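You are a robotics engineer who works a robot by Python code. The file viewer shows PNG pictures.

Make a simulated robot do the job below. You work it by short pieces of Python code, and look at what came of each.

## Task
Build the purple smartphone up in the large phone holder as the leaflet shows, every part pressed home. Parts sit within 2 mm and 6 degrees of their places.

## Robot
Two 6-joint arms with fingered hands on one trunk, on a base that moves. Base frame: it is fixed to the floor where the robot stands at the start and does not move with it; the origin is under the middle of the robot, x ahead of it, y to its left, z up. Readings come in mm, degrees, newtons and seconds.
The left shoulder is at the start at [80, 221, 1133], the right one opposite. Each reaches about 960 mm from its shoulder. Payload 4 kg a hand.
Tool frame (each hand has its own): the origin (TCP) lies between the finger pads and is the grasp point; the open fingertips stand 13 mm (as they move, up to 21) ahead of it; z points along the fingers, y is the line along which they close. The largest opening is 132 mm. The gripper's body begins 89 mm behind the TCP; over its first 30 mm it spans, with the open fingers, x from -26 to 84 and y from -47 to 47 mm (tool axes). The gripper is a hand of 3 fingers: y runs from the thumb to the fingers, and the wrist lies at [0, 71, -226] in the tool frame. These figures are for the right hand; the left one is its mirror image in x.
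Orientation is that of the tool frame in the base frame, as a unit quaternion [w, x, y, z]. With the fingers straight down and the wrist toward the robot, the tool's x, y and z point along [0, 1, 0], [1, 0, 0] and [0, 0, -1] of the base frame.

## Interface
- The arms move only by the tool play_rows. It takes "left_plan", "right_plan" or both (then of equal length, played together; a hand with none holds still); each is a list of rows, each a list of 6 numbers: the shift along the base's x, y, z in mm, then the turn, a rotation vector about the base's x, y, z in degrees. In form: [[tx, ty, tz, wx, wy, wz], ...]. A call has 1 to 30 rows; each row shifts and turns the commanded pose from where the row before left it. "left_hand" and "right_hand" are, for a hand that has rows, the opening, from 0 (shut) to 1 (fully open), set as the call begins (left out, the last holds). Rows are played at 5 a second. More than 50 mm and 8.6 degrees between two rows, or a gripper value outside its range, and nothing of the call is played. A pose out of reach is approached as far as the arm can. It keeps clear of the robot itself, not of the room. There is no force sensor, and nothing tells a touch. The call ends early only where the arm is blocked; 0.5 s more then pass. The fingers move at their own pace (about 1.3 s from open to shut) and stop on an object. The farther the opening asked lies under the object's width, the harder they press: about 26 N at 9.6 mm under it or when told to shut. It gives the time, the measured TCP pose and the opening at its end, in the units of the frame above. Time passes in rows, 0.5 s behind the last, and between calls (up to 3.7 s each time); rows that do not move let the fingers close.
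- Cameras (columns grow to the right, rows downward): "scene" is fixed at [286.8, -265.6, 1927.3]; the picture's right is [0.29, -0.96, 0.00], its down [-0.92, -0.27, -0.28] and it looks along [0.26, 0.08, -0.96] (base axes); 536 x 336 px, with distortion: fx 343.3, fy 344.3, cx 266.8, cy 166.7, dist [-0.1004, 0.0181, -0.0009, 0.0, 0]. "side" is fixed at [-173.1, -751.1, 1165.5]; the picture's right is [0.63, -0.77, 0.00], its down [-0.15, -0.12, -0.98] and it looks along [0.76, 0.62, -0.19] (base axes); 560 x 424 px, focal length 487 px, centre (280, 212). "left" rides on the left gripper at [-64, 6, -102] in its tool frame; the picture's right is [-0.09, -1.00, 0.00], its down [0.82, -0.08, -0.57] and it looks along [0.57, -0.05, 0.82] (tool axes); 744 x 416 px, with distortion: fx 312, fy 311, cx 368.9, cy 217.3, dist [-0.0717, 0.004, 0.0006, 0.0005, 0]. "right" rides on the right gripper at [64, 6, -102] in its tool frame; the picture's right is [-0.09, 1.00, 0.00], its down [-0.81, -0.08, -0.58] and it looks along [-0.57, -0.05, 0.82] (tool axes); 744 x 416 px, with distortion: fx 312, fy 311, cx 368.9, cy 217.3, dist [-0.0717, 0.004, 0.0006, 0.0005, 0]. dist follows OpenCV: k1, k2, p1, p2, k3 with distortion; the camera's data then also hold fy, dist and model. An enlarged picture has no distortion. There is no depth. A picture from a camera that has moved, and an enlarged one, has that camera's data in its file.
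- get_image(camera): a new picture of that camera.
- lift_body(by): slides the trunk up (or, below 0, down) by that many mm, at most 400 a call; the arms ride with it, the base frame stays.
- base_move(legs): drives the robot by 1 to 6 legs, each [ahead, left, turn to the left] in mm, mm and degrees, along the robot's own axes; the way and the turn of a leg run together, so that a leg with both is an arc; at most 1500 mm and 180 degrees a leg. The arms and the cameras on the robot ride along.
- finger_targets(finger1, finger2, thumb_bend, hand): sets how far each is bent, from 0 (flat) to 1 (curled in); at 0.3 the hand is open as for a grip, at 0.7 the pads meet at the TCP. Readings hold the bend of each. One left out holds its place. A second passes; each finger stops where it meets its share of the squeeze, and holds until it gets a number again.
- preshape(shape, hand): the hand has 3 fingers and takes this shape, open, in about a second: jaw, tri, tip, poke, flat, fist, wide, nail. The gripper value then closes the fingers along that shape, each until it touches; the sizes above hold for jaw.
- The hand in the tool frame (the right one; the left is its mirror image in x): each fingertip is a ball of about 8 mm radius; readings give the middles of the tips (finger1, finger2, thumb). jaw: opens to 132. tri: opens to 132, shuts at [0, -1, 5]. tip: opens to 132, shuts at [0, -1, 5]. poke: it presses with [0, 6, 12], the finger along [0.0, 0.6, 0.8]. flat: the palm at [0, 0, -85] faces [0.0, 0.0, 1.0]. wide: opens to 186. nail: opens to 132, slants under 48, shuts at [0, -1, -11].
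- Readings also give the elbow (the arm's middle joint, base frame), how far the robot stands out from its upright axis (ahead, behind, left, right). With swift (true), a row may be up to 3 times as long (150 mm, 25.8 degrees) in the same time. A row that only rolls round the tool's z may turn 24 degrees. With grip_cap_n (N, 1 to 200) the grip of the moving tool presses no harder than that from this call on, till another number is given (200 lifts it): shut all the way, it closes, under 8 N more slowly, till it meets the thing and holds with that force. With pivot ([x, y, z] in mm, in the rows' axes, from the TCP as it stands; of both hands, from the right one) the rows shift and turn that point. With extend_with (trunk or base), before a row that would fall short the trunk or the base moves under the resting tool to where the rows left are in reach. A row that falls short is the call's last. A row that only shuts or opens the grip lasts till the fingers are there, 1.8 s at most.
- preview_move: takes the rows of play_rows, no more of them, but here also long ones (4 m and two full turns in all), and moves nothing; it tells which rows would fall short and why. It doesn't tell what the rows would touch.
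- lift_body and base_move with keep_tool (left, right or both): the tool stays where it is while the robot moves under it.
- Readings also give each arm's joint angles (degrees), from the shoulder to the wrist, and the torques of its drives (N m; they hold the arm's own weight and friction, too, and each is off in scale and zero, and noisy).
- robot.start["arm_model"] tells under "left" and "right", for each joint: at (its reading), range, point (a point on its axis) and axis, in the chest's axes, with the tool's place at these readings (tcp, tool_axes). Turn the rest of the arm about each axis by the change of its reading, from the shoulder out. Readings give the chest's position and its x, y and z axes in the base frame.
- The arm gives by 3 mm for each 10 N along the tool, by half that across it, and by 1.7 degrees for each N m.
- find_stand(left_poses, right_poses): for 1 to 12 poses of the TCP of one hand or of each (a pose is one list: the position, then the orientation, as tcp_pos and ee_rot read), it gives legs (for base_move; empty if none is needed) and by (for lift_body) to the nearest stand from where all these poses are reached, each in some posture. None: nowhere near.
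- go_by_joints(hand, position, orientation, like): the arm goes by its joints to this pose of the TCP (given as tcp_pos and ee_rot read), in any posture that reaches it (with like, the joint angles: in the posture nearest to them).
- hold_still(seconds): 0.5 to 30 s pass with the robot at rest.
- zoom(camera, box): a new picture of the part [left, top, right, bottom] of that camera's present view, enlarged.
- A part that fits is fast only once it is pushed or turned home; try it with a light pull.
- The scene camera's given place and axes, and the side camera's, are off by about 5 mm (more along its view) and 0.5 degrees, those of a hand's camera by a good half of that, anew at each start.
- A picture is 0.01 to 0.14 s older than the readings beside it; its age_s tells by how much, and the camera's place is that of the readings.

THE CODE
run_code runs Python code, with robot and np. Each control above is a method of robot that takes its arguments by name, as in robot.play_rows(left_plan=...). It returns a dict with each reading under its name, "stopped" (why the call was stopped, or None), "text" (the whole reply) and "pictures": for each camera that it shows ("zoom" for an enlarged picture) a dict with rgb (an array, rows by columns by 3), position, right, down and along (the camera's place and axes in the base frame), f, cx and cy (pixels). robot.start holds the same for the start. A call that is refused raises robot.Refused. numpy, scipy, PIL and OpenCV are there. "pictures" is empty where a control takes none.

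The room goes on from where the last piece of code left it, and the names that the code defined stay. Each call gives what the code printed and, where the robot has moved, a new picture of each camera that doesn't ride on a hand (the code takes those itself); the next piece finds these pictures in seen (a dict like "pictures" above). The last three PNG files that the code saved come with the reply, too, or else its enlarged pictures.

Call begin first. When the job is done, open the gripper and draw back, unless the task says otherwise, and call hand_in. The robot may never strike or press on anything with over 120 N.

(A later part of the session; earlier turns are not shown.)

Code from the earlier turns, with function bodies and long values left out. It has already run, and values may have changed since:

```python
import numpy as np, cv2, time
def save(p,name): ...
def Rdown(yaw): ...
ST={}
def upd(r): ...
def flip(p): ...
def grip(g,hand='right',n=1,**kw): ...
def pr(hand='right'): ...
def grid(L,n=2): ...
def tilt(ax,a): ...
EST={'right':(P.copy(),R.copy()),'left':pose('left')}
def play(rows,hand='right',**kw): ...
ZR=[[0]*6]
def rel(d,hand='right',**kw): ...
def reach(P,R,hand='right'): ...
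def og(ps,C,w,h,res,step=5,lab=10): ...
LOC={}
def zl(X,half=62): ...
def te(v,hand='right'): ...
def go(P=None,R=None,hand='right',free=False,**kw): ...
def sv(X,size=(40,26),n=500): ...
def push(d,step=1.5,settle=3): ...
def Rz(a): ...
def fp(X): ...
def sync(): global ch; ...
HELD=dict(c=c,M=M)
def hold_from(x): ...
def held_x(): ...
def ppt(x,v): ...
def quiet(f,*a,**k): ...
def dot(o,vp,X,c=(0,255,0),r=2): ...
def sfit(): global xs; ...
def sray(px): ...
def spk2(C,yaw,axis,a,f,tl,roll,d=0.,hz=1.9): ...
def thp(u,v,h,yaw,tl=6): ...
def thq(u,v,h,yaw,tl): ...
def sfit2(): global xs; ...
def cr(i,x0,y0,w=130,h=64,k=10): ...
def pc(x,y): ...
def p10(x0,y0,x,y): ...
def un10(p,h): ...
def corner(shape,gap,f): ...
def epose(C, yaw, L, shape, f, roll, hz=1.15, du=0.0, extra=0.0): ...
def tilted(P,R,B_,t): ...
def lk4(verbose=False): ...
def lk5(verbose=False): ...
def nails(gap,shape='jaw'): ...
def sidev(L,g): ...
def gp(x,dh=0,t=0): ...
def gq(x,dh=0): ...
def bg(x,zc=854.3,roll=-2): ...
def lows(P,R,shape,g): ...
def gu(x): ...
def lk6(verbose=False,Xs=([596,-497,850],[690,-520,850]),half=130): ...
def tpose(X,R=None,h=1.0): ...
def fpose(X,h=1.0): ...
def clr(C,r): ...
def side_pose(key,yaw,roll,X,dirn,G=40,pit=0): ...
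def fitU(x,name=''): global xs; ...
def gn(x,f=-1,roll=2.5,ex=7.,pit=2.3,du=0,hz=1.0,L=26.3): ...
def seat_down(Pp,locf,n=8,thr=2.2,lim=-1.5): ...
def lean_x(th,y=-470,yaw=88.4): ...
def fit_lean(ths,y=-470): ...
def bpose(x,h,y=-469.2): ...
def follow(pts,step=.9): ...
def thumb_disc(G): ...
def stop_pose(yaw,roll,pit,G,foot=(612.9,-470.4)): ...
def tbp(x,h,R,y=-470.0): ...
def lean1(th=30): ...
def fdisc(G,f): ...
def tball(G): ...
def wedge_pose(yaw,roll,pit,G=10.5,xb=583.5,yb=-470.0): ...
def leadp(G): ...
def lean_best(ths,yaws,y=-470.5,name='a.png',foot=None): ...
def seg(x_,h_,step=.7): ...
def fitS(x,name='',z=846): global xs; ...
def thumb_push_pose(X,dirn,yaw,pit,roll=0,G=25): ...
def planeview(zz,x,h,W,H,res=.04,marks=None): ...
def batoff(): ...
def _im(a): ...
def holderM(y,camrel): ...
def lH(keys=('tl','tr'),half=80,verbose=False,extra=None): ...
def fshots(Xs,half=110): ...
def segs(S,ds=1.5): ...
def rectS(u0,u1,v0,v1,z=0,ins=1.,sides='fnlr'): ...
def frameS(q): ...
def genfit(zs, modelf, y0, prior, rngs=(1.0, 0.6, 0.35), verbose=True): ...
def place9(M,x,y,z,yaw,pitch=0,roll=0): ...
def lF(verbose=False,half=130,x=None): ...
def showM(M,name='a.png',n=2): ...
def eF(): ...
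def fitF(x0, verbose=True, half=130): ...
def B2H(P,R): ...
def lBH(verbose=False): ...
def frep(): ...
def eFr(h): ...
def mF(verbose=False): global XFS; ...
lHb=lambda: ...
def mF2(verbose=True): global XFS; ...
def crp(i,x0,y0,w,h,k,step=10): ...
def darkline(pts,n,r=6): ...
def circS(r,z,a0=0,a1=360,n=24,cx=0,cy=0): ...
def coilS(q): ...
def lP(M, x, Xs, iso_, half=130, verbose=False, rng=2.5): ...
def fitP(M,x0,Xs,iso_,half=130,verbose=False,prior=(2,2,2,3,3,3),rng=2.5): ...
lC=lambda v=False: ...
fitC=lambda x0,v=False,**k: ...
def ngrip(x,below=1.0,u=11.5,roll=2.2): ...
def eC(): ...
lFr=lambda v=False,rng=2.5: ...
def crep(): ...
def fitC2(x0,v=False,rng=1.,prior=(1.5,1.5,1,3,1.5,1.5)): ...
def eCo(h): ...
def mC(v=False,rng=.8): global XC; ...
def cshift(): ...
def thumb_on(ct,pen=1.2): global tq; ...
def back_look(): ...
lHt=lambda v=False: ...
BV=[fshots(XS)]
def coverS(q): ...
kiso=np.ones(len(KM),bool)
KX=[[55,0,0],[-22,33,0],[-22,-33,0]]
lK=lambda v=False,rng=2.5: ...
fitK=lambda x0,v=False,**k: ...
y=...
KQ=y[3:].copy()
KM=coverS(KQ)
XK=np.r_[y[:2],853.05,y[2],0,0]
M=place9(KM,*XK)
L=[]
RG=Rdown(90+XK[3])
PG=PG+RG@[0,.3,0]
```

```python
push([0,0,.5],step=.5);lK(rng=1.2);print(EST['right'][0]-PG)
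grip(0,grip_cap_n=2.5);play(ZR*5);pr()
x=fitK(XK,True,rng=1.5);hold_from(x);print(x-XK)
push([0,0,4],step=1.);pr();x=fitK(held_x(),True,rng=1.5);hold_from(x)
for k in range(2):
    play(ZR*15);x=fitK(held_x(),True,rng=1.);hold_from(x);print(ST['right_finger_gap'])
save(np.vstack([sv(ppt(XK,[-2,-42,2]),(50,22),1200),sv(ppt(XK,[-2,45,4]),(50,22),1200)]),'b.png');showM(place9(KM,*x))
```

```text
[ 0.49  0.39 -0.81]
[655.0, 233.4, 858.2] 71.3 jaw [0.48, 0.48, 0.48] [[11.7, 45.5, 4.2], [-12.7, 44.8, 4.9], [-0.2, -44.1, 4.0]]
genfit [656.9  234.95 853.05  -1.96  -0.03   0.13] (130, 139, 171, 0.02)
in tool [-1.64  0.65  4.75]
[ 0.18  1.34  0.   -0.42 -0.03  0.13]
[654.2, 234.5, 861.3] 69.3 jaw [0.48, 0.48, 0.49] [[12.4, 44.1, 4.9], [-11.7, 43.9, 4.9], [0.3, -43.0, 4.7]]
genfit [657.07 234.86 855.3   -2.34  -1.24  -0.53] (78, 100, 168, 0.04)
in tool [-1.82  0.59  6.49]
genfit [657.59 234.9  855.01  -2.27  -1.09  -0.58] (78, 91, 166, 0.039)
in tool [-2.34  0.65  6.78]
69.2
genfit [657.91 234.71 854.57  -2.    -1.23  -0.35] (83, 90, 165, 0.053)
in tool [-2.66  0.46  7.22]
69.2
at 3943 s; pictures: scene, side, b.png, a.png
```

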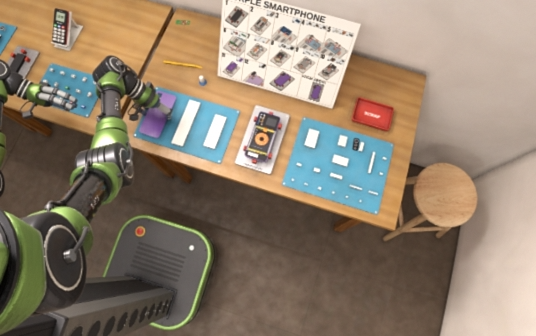

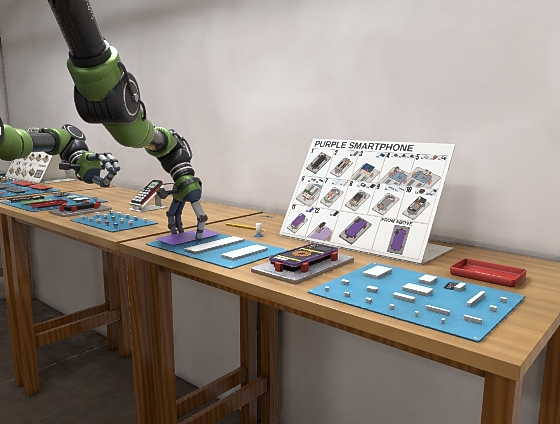

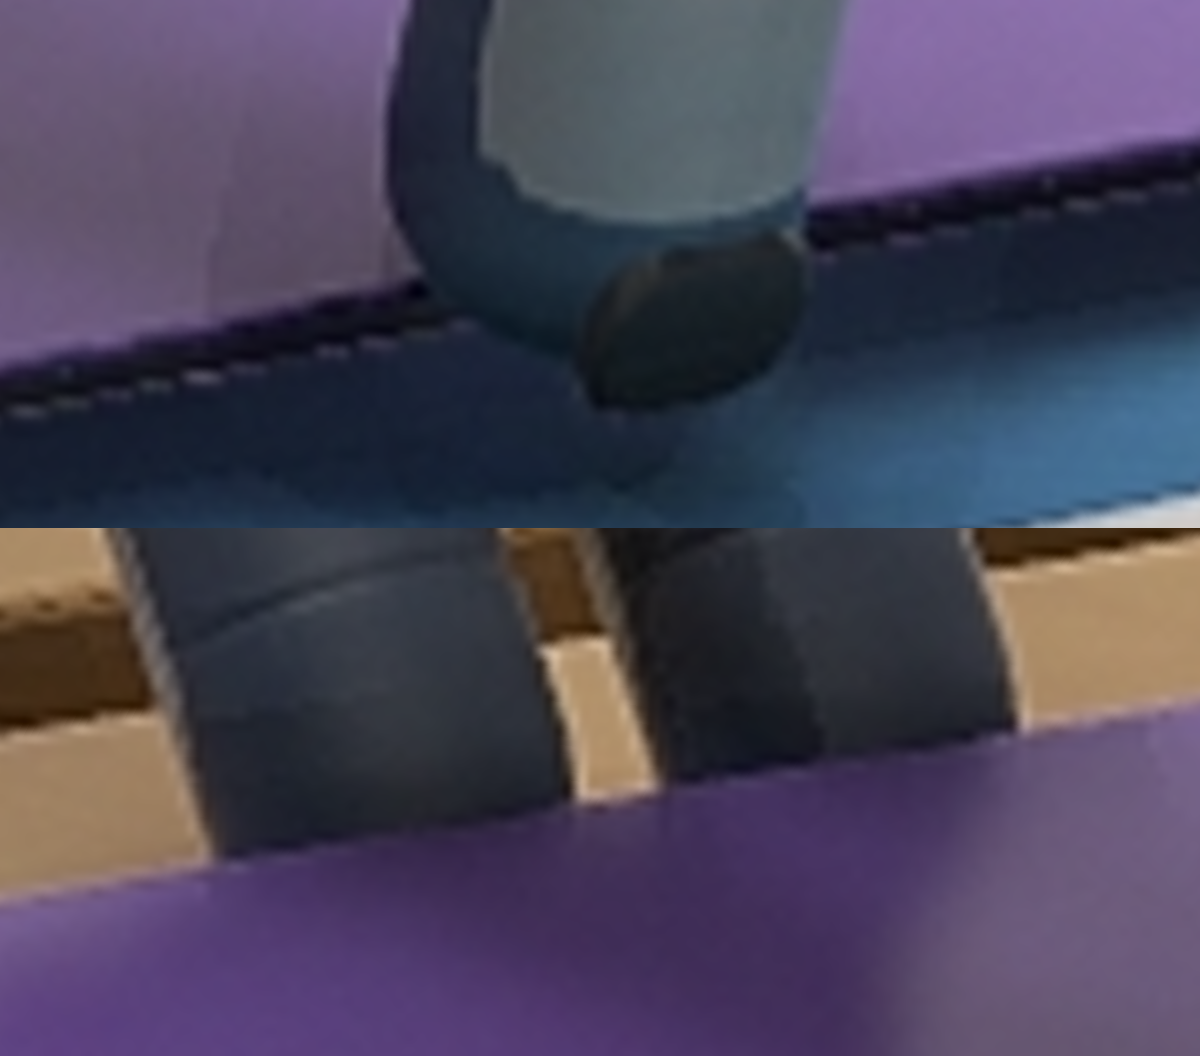

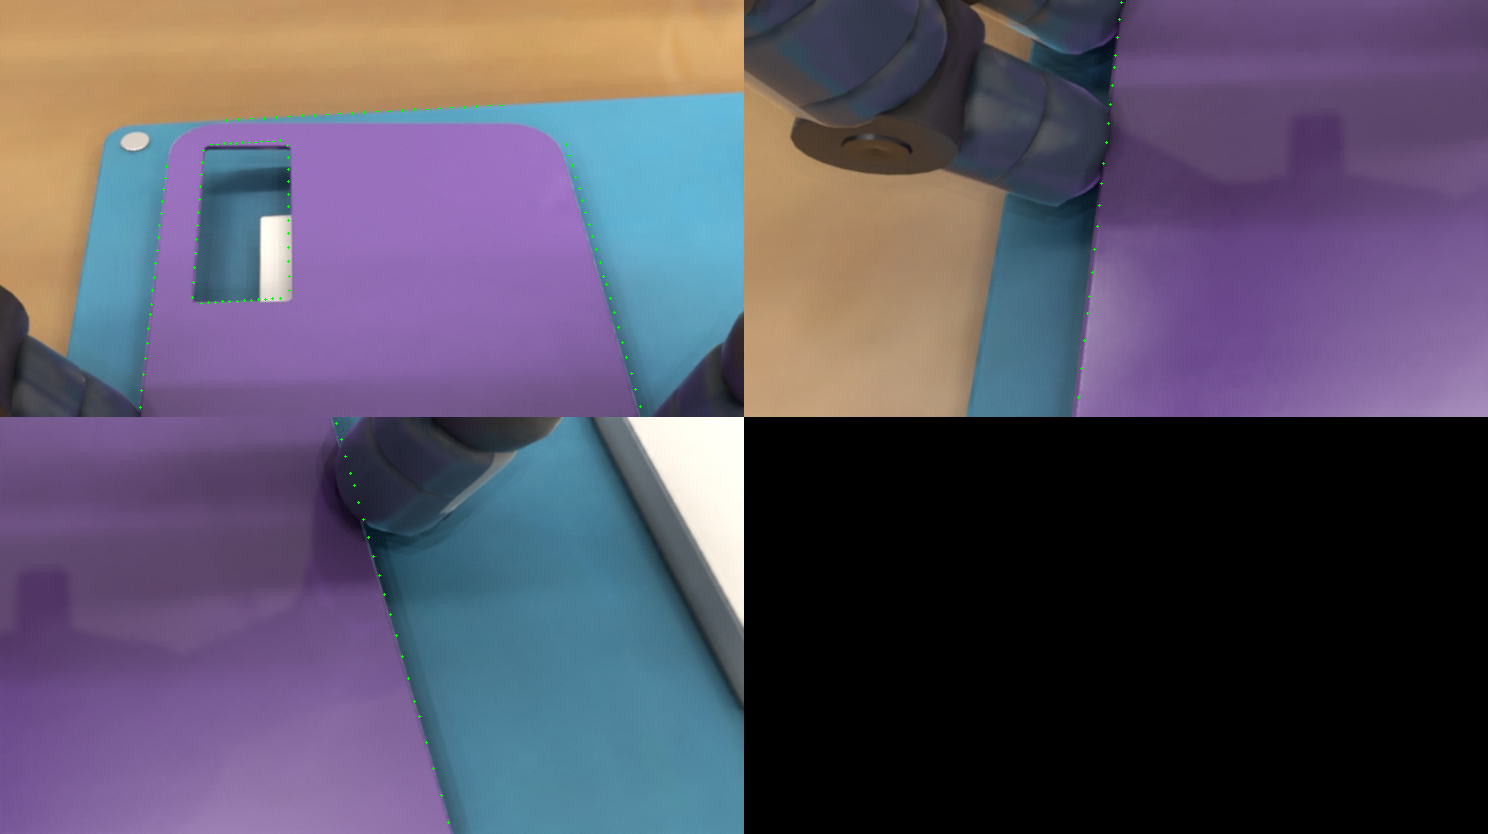

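```python
push([0,0,-3],step=1.);grip(84/132);rel([0,0,25],step=5)
XK=fitK(XK+[0,1.3,0,-.4,0,0],True,prior=(2,2,2,2,.1,.1));print(XK);XK[2]=853.05;XK[4:]=0;showM(place9(KM,*XK))
L=[]
for tb,fb in ((.41,.53),(.37,.57)):
    upd(robot.finger_targets(finger1=fb,finger2=fb,thumb_bend=tb,hand='right'));play(ZR*2);pr()
    T=ST['right_fingertips'];L.append(np.hstack([sv(te([0,T[0][1],5]),(50,30),700),sv(te(T[2]),(50,30),700)]))
save(np.vstack(L),'b.png')
```

```text
genfit [657.22 235.12 853.61  -1.76   0.05   0.03] (143, 146, 180, 0.025)
[657.22 235.12 853.61  -1.76   0.05   0.03]
[655.3, 235.6, 883.7] 78.7 fingers [0.53, 0.52, 0.41] [[12.7, 37.1, 5.0], [-12.0, 37.2, 5.5], [0.0, -56.9, 4.2]]
[655.3, 235.7, 883.7] 80.6 fingers [0.56, 0.56, 0.37] [[11.9, 30.7, 5.2], [-12.4, 31.4, 5.0], [-0.5, -64.1, 4.0]]
at 3951 s; pictures: scene, side, a.png, b.png
```

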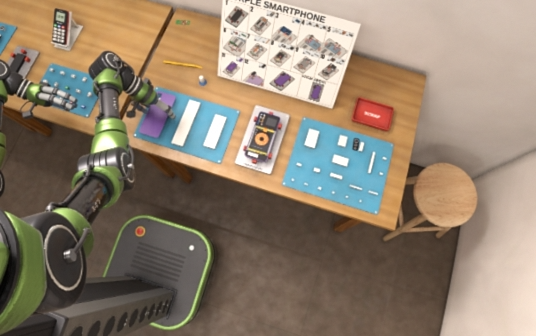

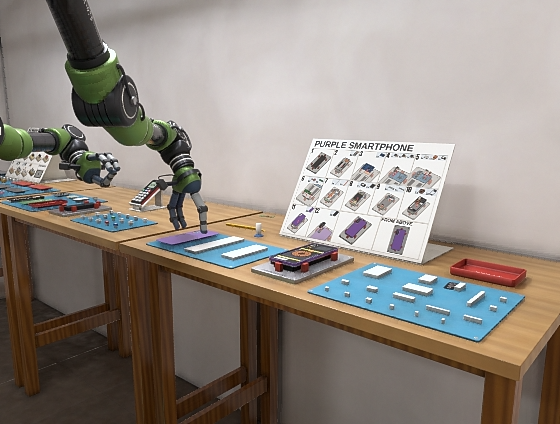

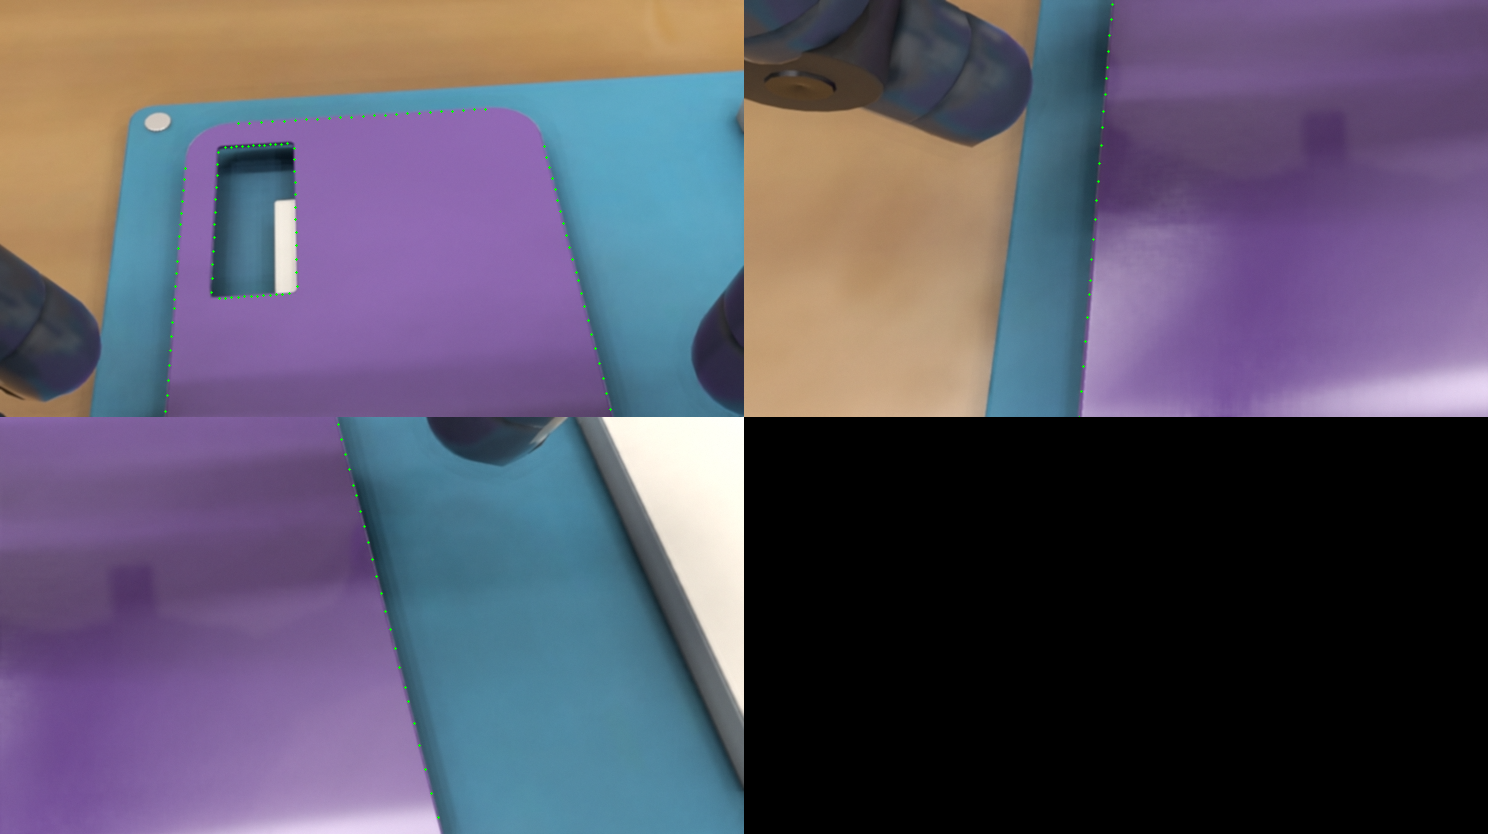

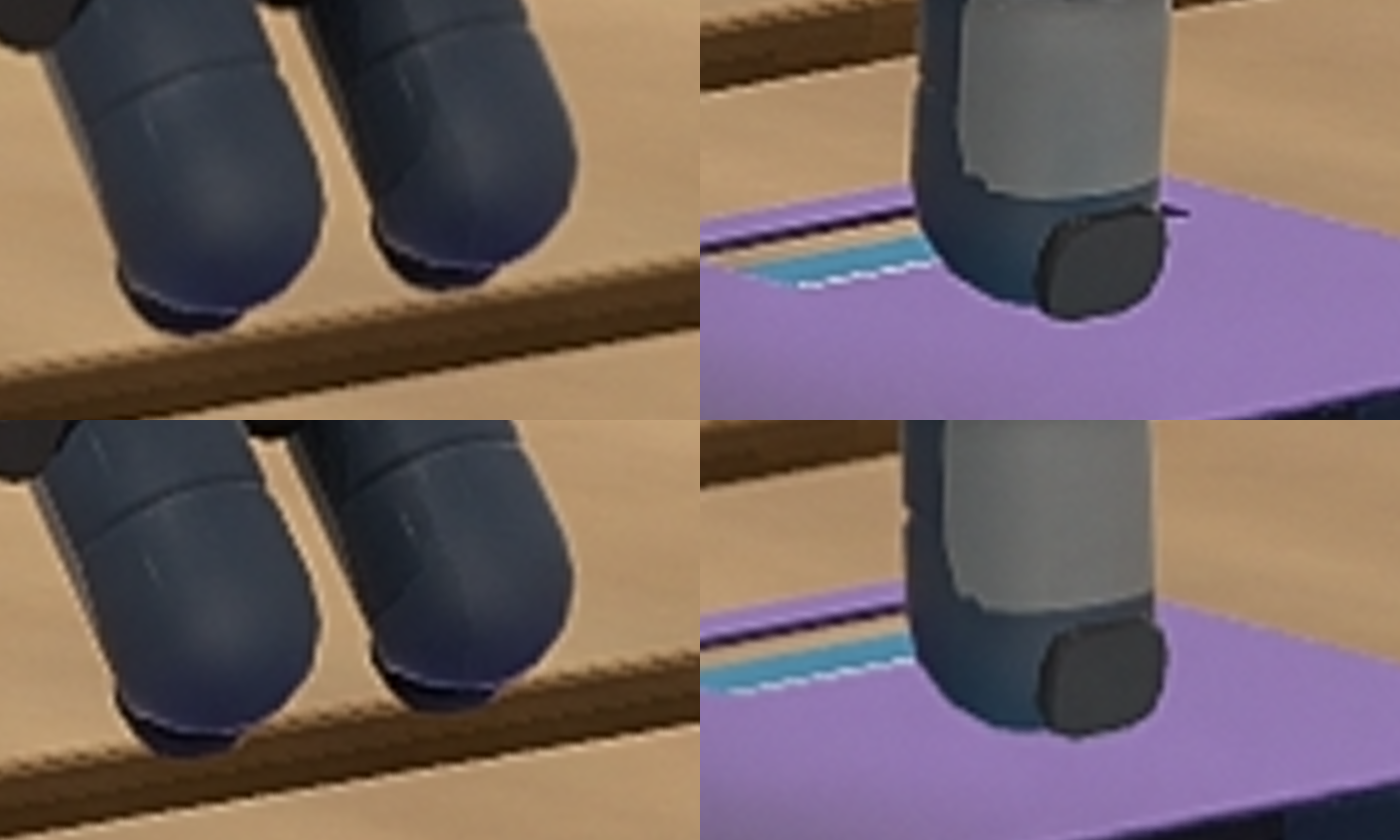

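```python
lK(True);lK(True)
zs=[zl(X,110) for X in ([655,285,845],[700,280,846],[700,250,852])]
save(np.hstack([og(zs,[680,275,844.3],50,90,.1),og(zs,[680,255,852.25],40,90,.1)]),'a.png')
print(XK,ppt(XK,[0,37.5,0]),ppt(XK,[0,-37.5,0]))
save(sv([610,212,848],(60,25),1400),'b.png')
# the frame's empty block, for its width
z=zl([655,130,852],170);save(og([z],[655,130,852.25],70,60,.1),'c.png')
```

```text
loc_edges [ 0.03 -0.1  -0.18 -0.    0.   -0.01] (114, 155, 0.03)
loc_edges [ 0.08 -0.13 -0.22 -0.   -0.    0.  ] (113, 154, 0.028)
[657.22 235.12 853.05  -1.76   0.     0.  ] [658.38 272.61 853.05] [656.07 197.64 853.05]
at 3951 s; pictures: a.png, b.png, c.png
```

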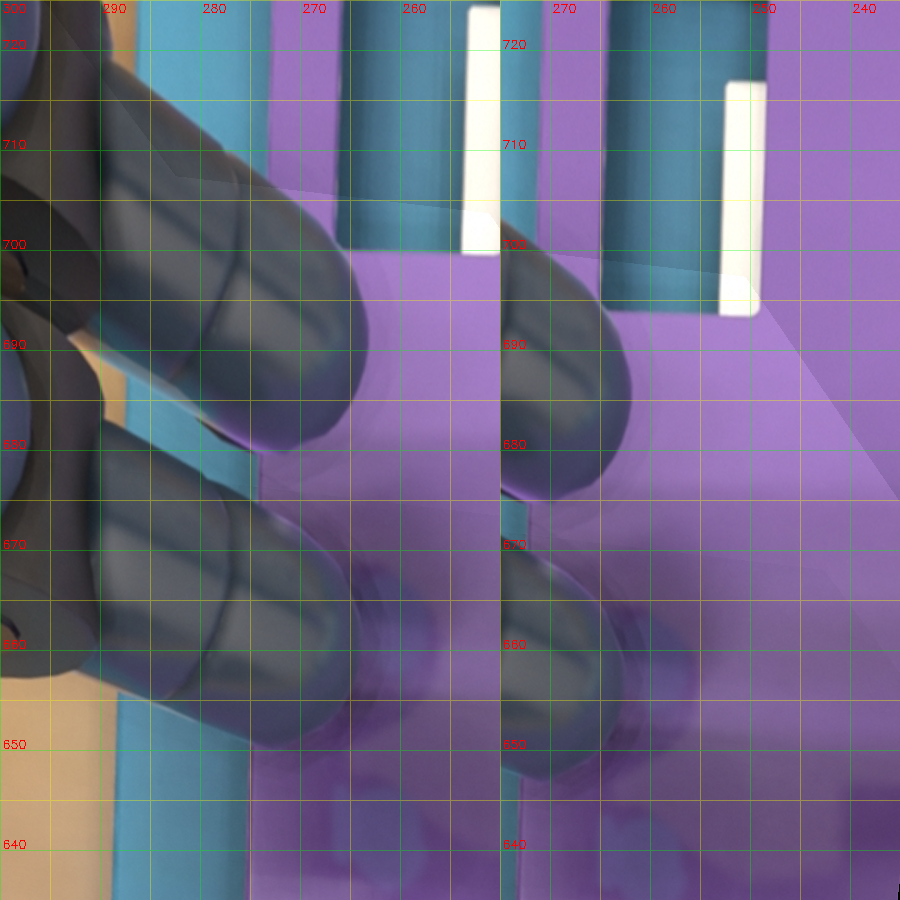

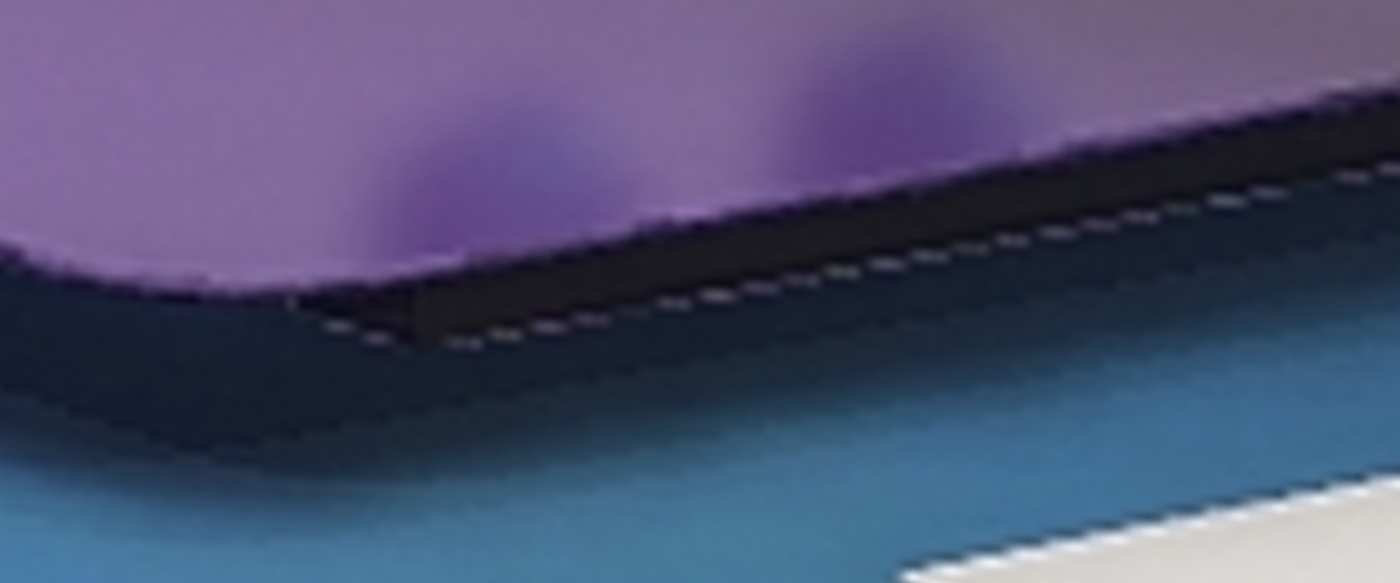

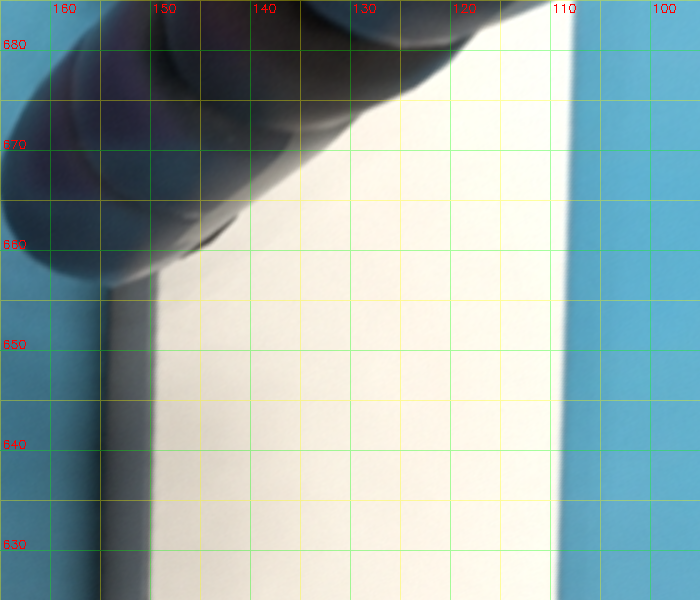

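```python
upd(robot.finger_targets(finger1=.45,finger2=.45,thumb_bend=.39,hand='right'));play(ZR*2,grip_cap_n=2.5);pr()
THB=np.array([0,ST['right_fingertips'][2][1],4.1])
def kpose(x,gapv,dz,roll=-.83):
    R=Rdown(90+x[3])@tilt('x',roll);return ppt(x,[-2.5,-37.55-8.8-gapv,dz])-R@THB,R
P,R=kpose(XK,2,.4);print(reach(P,R)[0],[(P+R@t).round(1) for t in ST['right_fingertips']])
go(P+[0,0,12],R,step=6);lK(True);go(P+[0,0,2],R,step=3);lK(True,1.5);go(P,R,step=1.5);lK(True,1.5);print(EST['right'][0]-P)
save(sv(te(THB),(50,24),1000),'b.png')
ek=Rz(XK[3])@[0,1,0.]
push(list(ek*(11.3-(EST['right'][0]-P)@ek)),step=1.5)
x=fitK(XK+np.r_[ek*9.5,0,0,0],True,prior=(2,2,1,3,.3,.3));print(x-XK);showM(place9(KM,*x))
```

```text
[655.3, 235.7, 883.7] 95.1 fingers [0.45, 0.45, 0.38] [[11.3, 49.4, 5.6], [-12.0, 48.0, 5.0], [-0.8, -61.4, 4.4]]
16.66243315607548 [array([645.3, 298. , 853.6]), array([668.6, 295.9, 854.1]), array([654. , 186.9, 853.2])]
loc_edges [-0.03 -0.01 -0.04  0.    0.01  0.01] (134, 180, 0.028)
loc_edges [-0.05 -0.01 -0.   -0.01 -0.    0.03] (123, 180, 0.044)
loc_edges [-0.01  0.01 -0.02 -0.    0.01  0.03] (139, 180, 0.028)
[ 1.04 -0.06  0.15]
genfit [658.18 245.41 853.71  -2.28   0.03  -0.04] (143, 146, 179, 0.026)
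[ 0.95 10.29  0.66 -0.52  0.03 -0.04]
at 3960 s; pictures: scene, side, b.png, a.png
```

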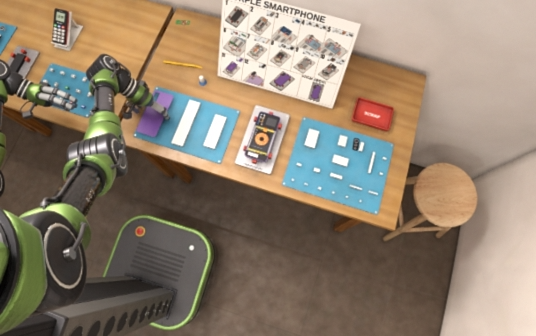

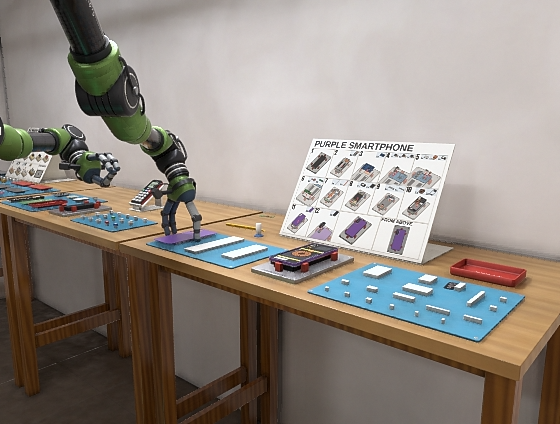

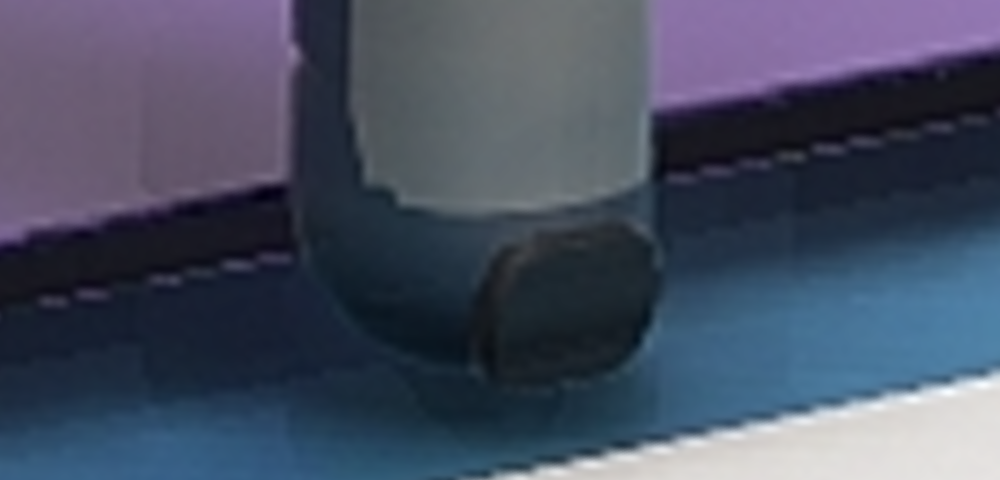

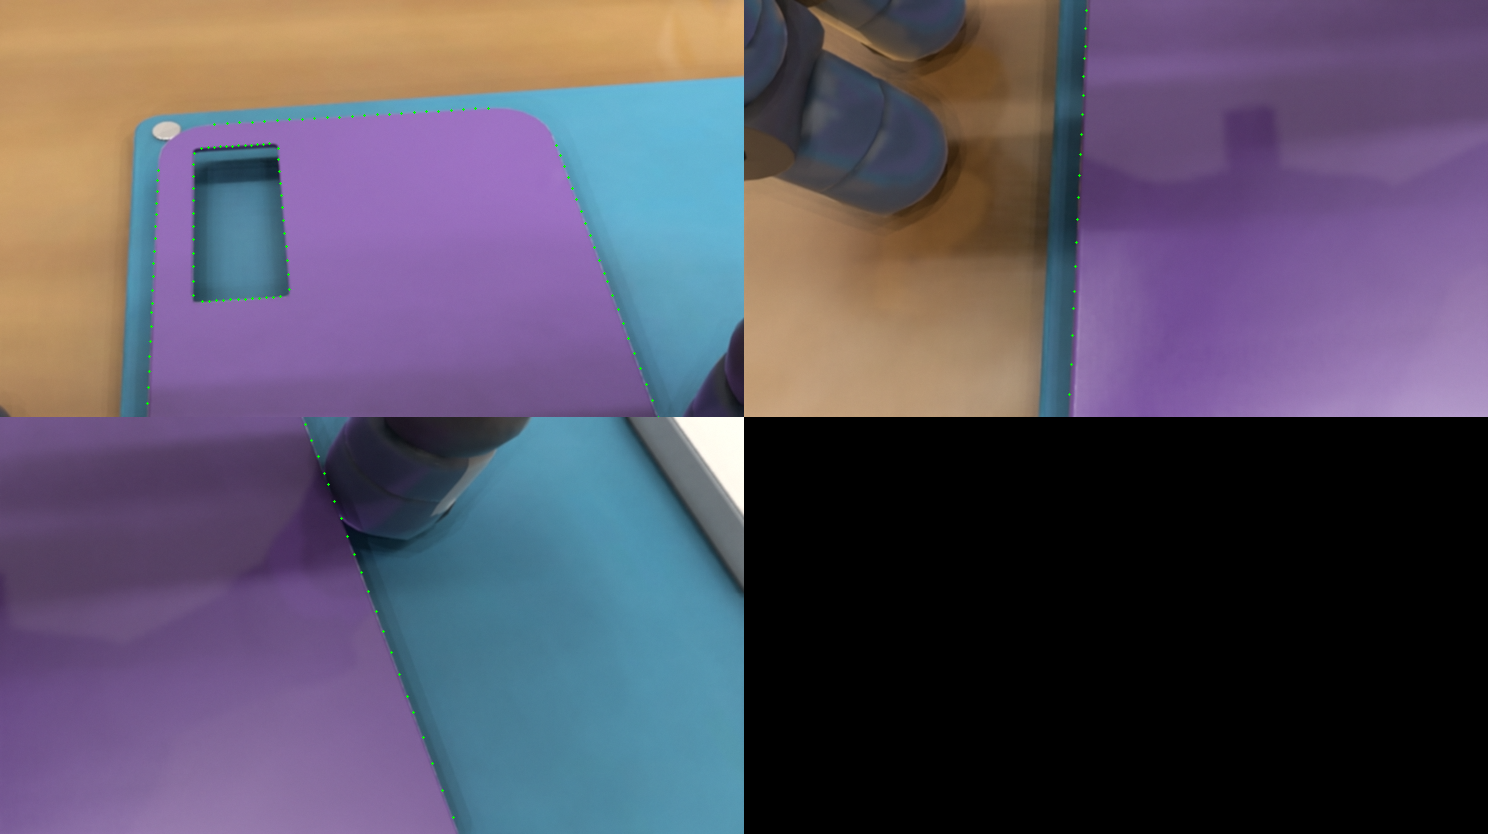

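```python
XK=np.r_[x[:2],853.05,x[3],0,0];lK(True,1.5)
P,R=kpose(XK,.6,.3);go(P,R,step=1.5);upd(robot.finger_targets(finger1=.545,finger2=.545,hand='right'));pr();lK(True,1.5)
PG,RG=kpose(XK,.5,-.9)
seat_down(PG,lambda:lK(rng=1.2),n=6,thr=3.5,lim=.12);pr()
Qk=Rz(XK[3]);print([(Qk.T@(te(t)-XK[:3])).round(2) for t in ST['right_fingertips']],[(Qk.T@(te(t)-XK[:3])).round(2)[2] for t in ([12,33,5],[-12,33,5],THB)])
save(np.vstack([sv(ppt(XK,[-2,-42,-1]),(50,22),1200),sv(ppt(XK,[-2,45,2]),(50,22),1200)]),'b.png');showM(place9(KM,*XK))
```

```text
loc_edges [ 0.03 -0.02 -0.02  0.   -0.    0.  ] (141, 180, 0.022)
[655.6, 260.5, 858.9] 85.7 fingers [0.51, 0.51, 0.38] [[11.4, 39.7, 4.6], [-12.6, 38.8, 5.0], [-0.8, -61.4, 4.4]]
loc_edges [ 0.07 -0.    0.05 -0.   -0.01  0.04] (135, 179, 0.029)
[(1.06, 0.3), (0.61, 1.6), (0.52, 1.4), (0.07, 1.4)] [-0.32 -0.54  0.07]
[654.5, 261.0, 856.3] 81.5 fingers [0.54, 0.54, 0.39] [[12.5, 34.8, 4.3], [-12.0, 34.9, 5.5], [0.1, -61.1, 4.2]]
[array([-15.34,  48.78,   0.34]), array([ 9.16, 48.93, -0.8 ]), array([ -2.79, -47.1 ,  -0.92])] [np.float64(-0.39), np.float64(-0.33), np.float64(-0.82)]
at 3968 s; pictures: scene, side, b.png, a.png
```

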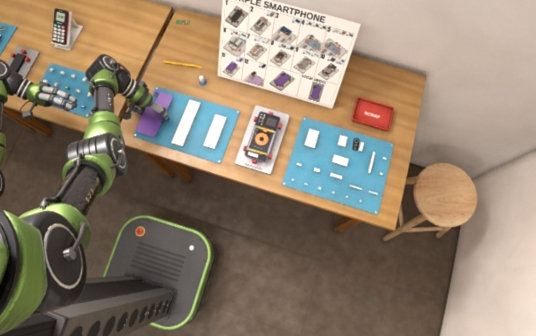

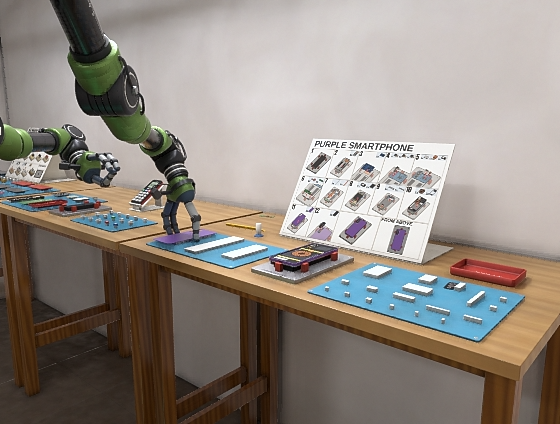

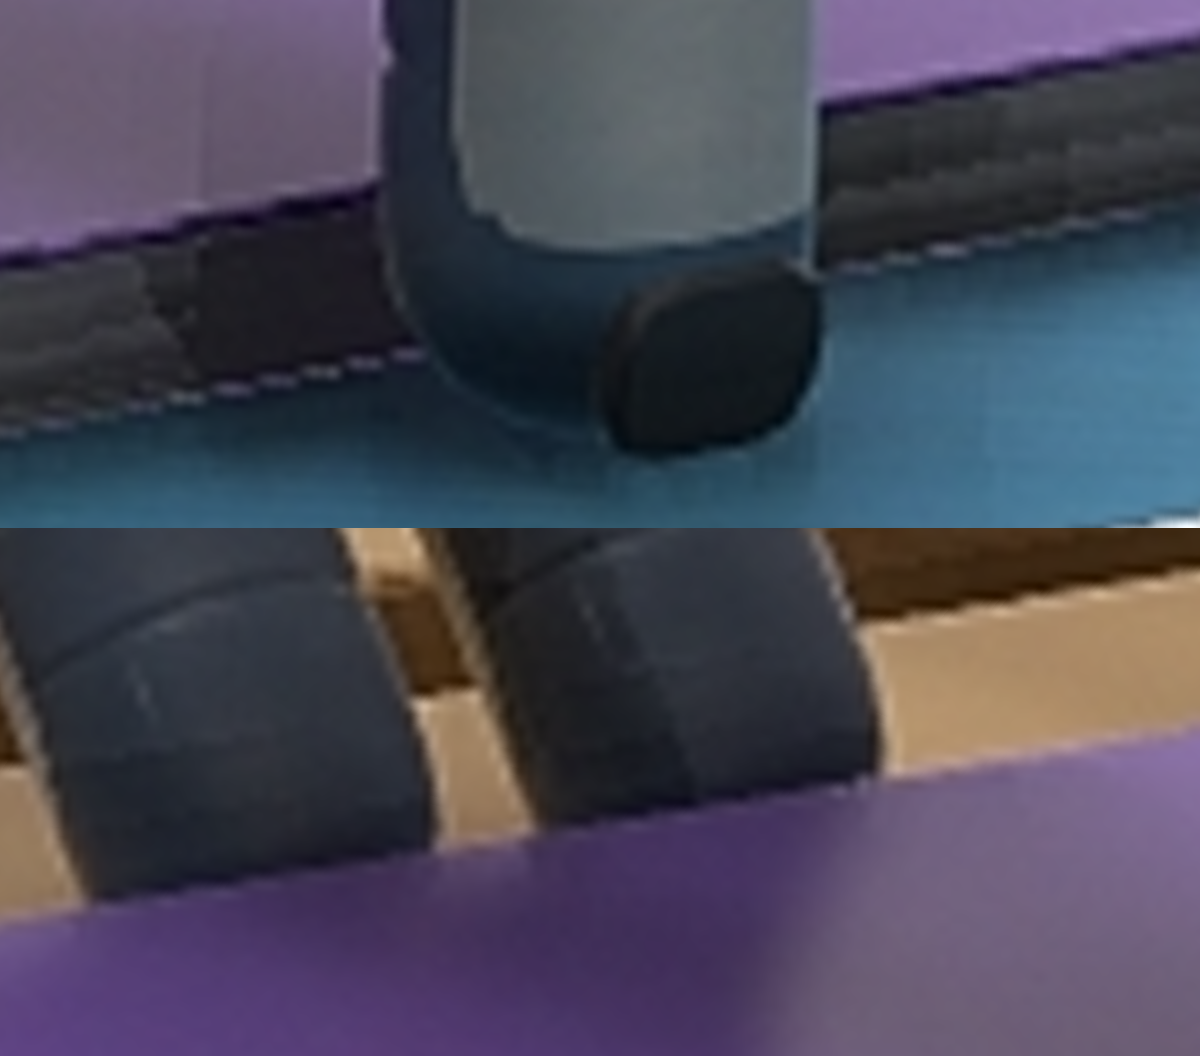

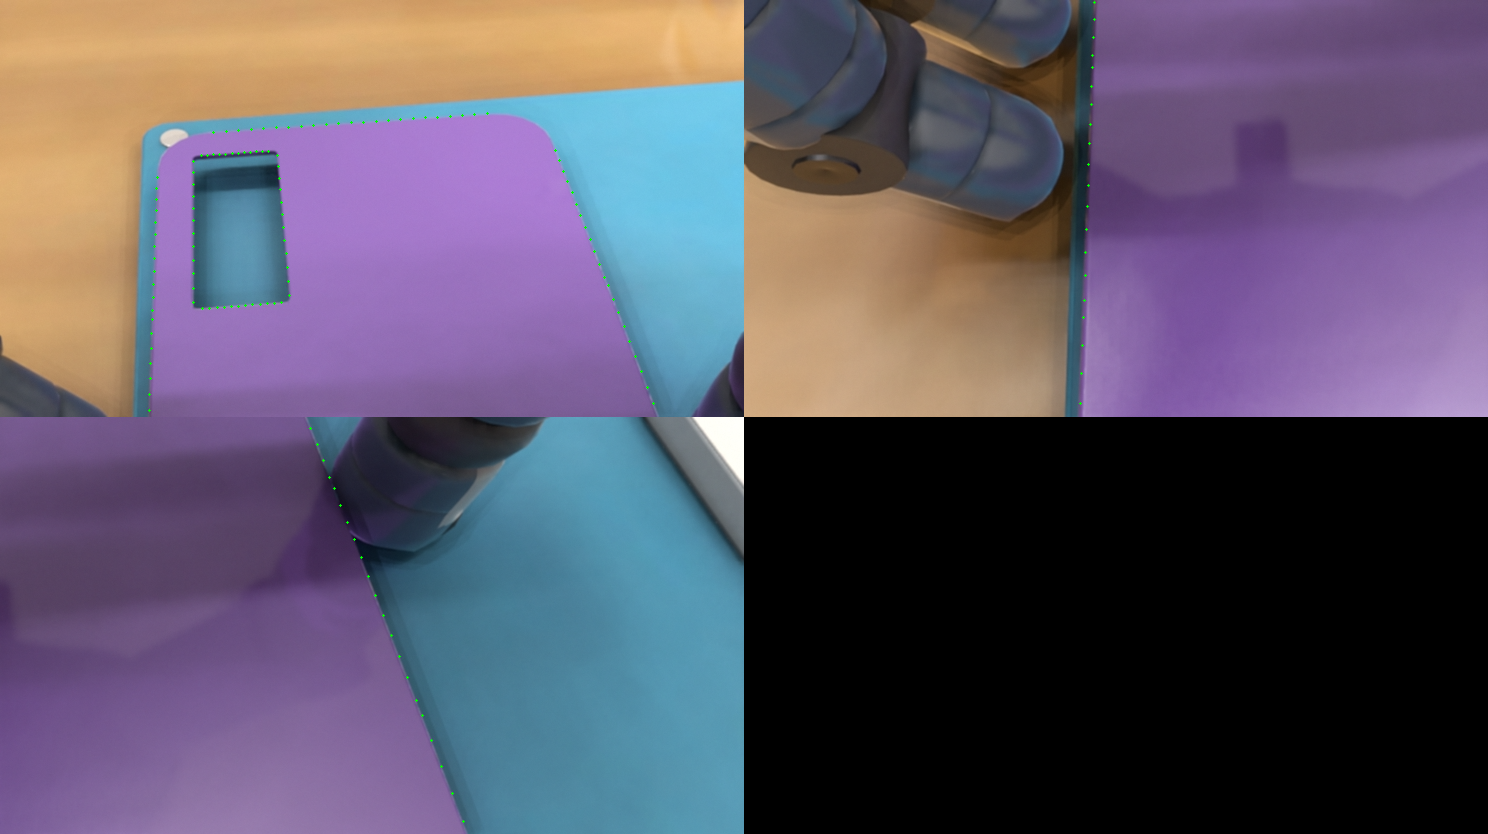

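```python
upd(robot.finger_targets(finger1=.605,finger2=.605,hand='right'));play(ZR*10);pr()
x=fitK(XK,True,rng=1.5);hold_from(x);print(x-XK)
push([0,0,4],step=1.);pr();x=fitK(held_x(),True,rng=1.5,prior=(2,2,2,3,4,4));hold_from(x)
for k in range(2):
    play(ZR*15);x=fitK(held_x(),True,rng=1.,prior=(2,2,2,3,4,4));hold_from(x);print(ST['right_finger_gap'])
save(np.vstack([sv(ppt(XK,[-2,-42,2]),(50,22),1200),sv(ppt(XK,[-2,45,4]),(50,22),1200)]),'b.png');showM(place9(KM,*x))
```

```text
[656.3, 261.4, 857.1] 75.3 fingers [0.58, 0.58, 0.39] [[12.6, 28.4, 6.0], [-12.3, 27.6, 4.6], [-0.6, -62.4, 4.1]]
genfit [659.42 245.05 852.28  -1.74  -0.48   0.51] (67, 74, 170, 0.032)
in tool [ -4.   -14.32   4.73]
[ 1.24 -0.36 -0.77  0.54 -0.48  0.51]
[656.3, 262.5, 858.8] 75.4 fingers [0.58, 0.58, 0.39] [[12.6, 28.4, 6.0], [-12.3, 27.6, 4.6], [-0.6, -62.4, 4.1]]
genfit [659.87 245.18 855.55  -1.83  -0.99   0.69] (67, 68, 171, 0.03)
in tool [ -4.44 -14.22   5.4 ]
genfit [659.55 245.1  855.92  -1.83  -0.89   0.7 ] (64, 65, 171, 0.031)
in tool [ -4.13 -14.3    5.03]
75.4
genfit [659.54 245.1  855.94  -1.81  -0.89   0.73] (65, 68, 171, 0.029)
in tool [ -4.11 -14.31   5.01]
75.4
at 3980 s; pictures: scene, side, b.png, a.png
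```

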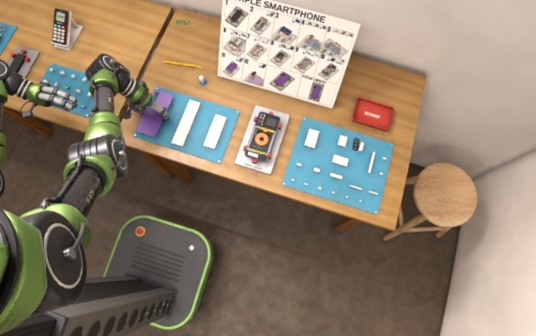

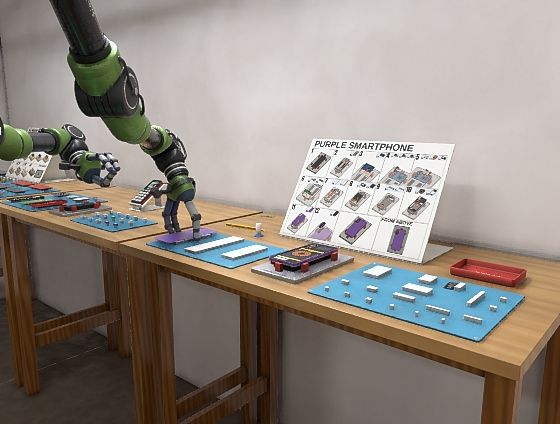

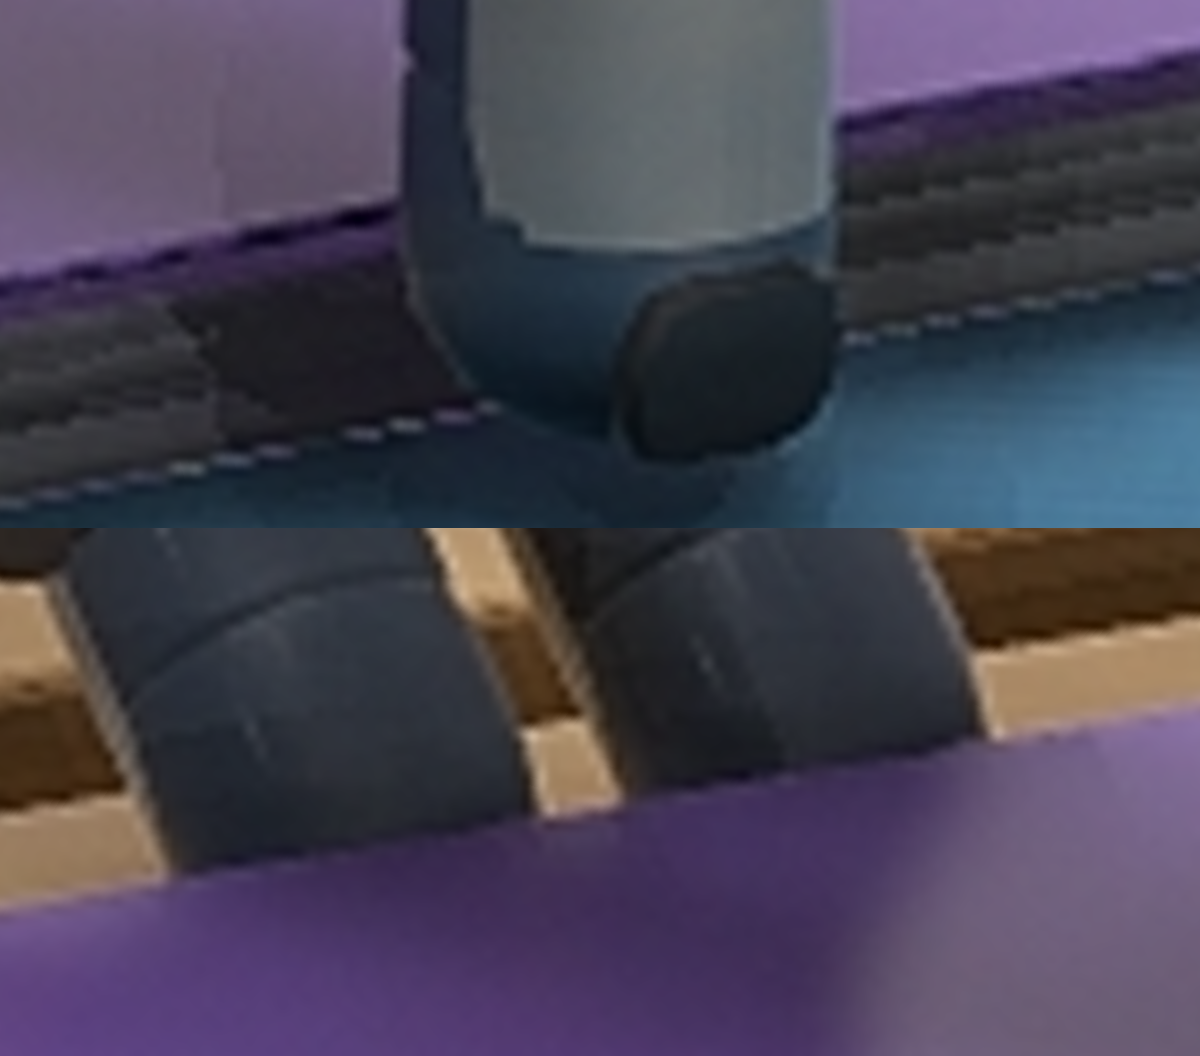

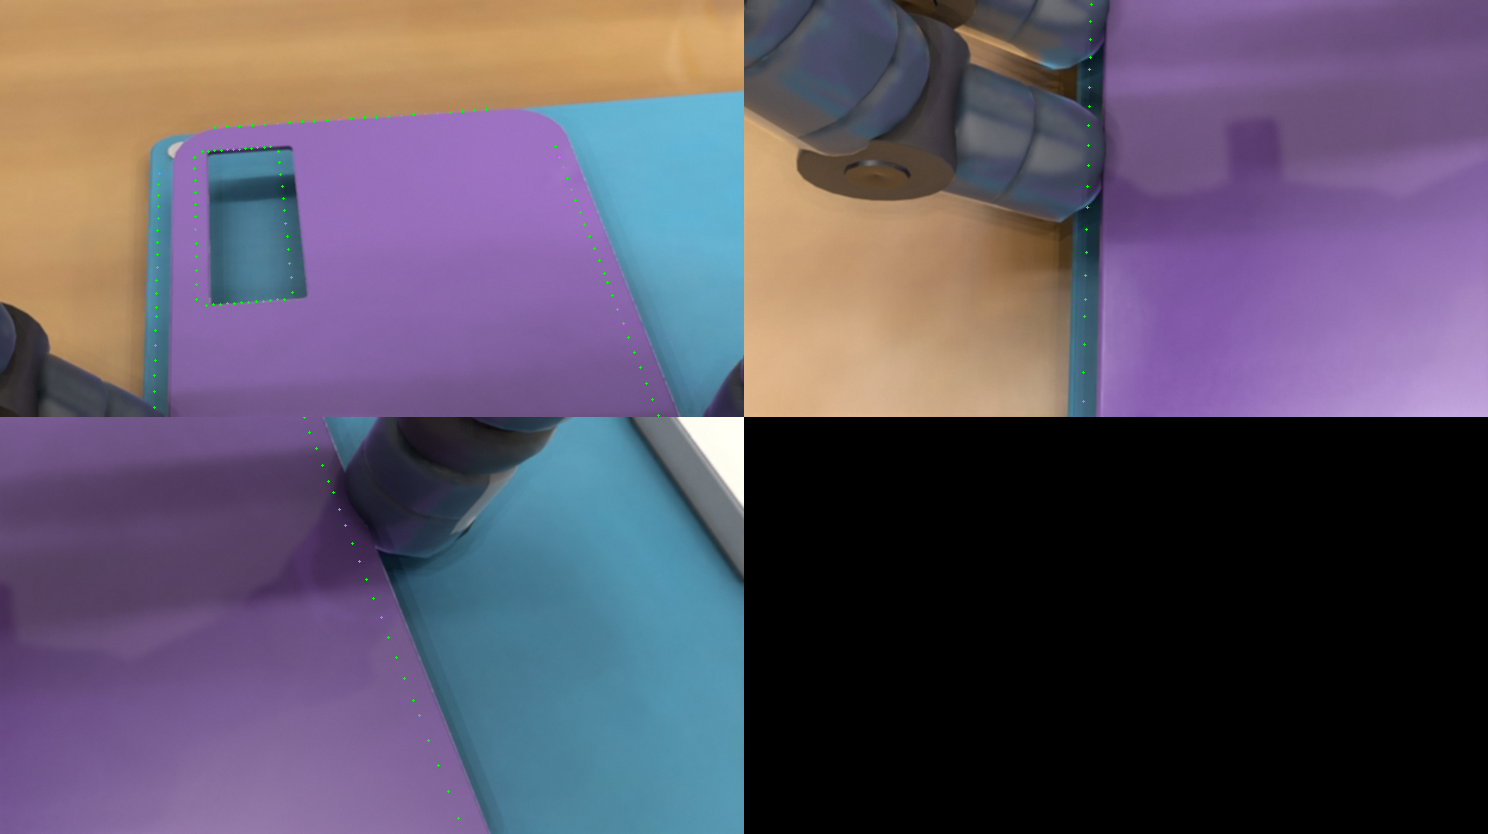

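```python
x=held_x();x[:3]-=Rz(x[3])@[0,2.3,0];x[4:]=0
def kin(v=True,rng=1.):
    x=fitK(held_x(),v,rng=rng,prior=(2,2,2,3,4,4));quiet(hold_from,x);P,R=EST['right'];Q=R@HELD['M']
    print('   c',HELD['c'].round(2),'edge z in tool: finger %.2f thumb %.2f'%tuple((HELD['c']+HELD['M']@[-2,s*37.5,0])[2] for s in (1,-1)),'pitch',round(x[4],2),'gap',ST['right_finger_gap']);return x
quiet(hold_from,x);x=kin(rng=1.5);x=kin()
for k in range(2):
    play(ZR*15);x=kin()
showM(place9(KM,*x))
```

```text
genfit [658.19 243.01 857.51  -2.18  -0.37   0.36] (131, 138, 172, 0.032)
   c [ -2.86 -16.41   3.39] edge z in tool: finger 3.91 thumb 2.88 pitch -0.37 gap 75.4
genfit [658.14 243.02 857.53  -2.21  -0.39   0.35] (132, 135, 174, 0.025)
   c [ -2.81 -16.41   3.36] edge z in tool: finger 3.89 thumb 2.85 pitch -0.39 gap 75.4
genfit [658.15 243.01 857.53  -2.2   -0.4    0.36] (132, 136, 174, 0.027)
   c [ -2.81 -16.41   3.37] edge z in tool: finger 3.89 thumb 2.86 pitch -0.4 gap 75.4
genfit [658.12 243.01 857.53  -2.2   -0.41   0.36] (132, 136, 174, 0.03)
   c [ -2.79 -16.41   3.36] edge z in tool: finger 3.88 thumb 2.85 pitch -0.41 gap 75.4
at 3986 s; pictures: scene, side, a.png
```

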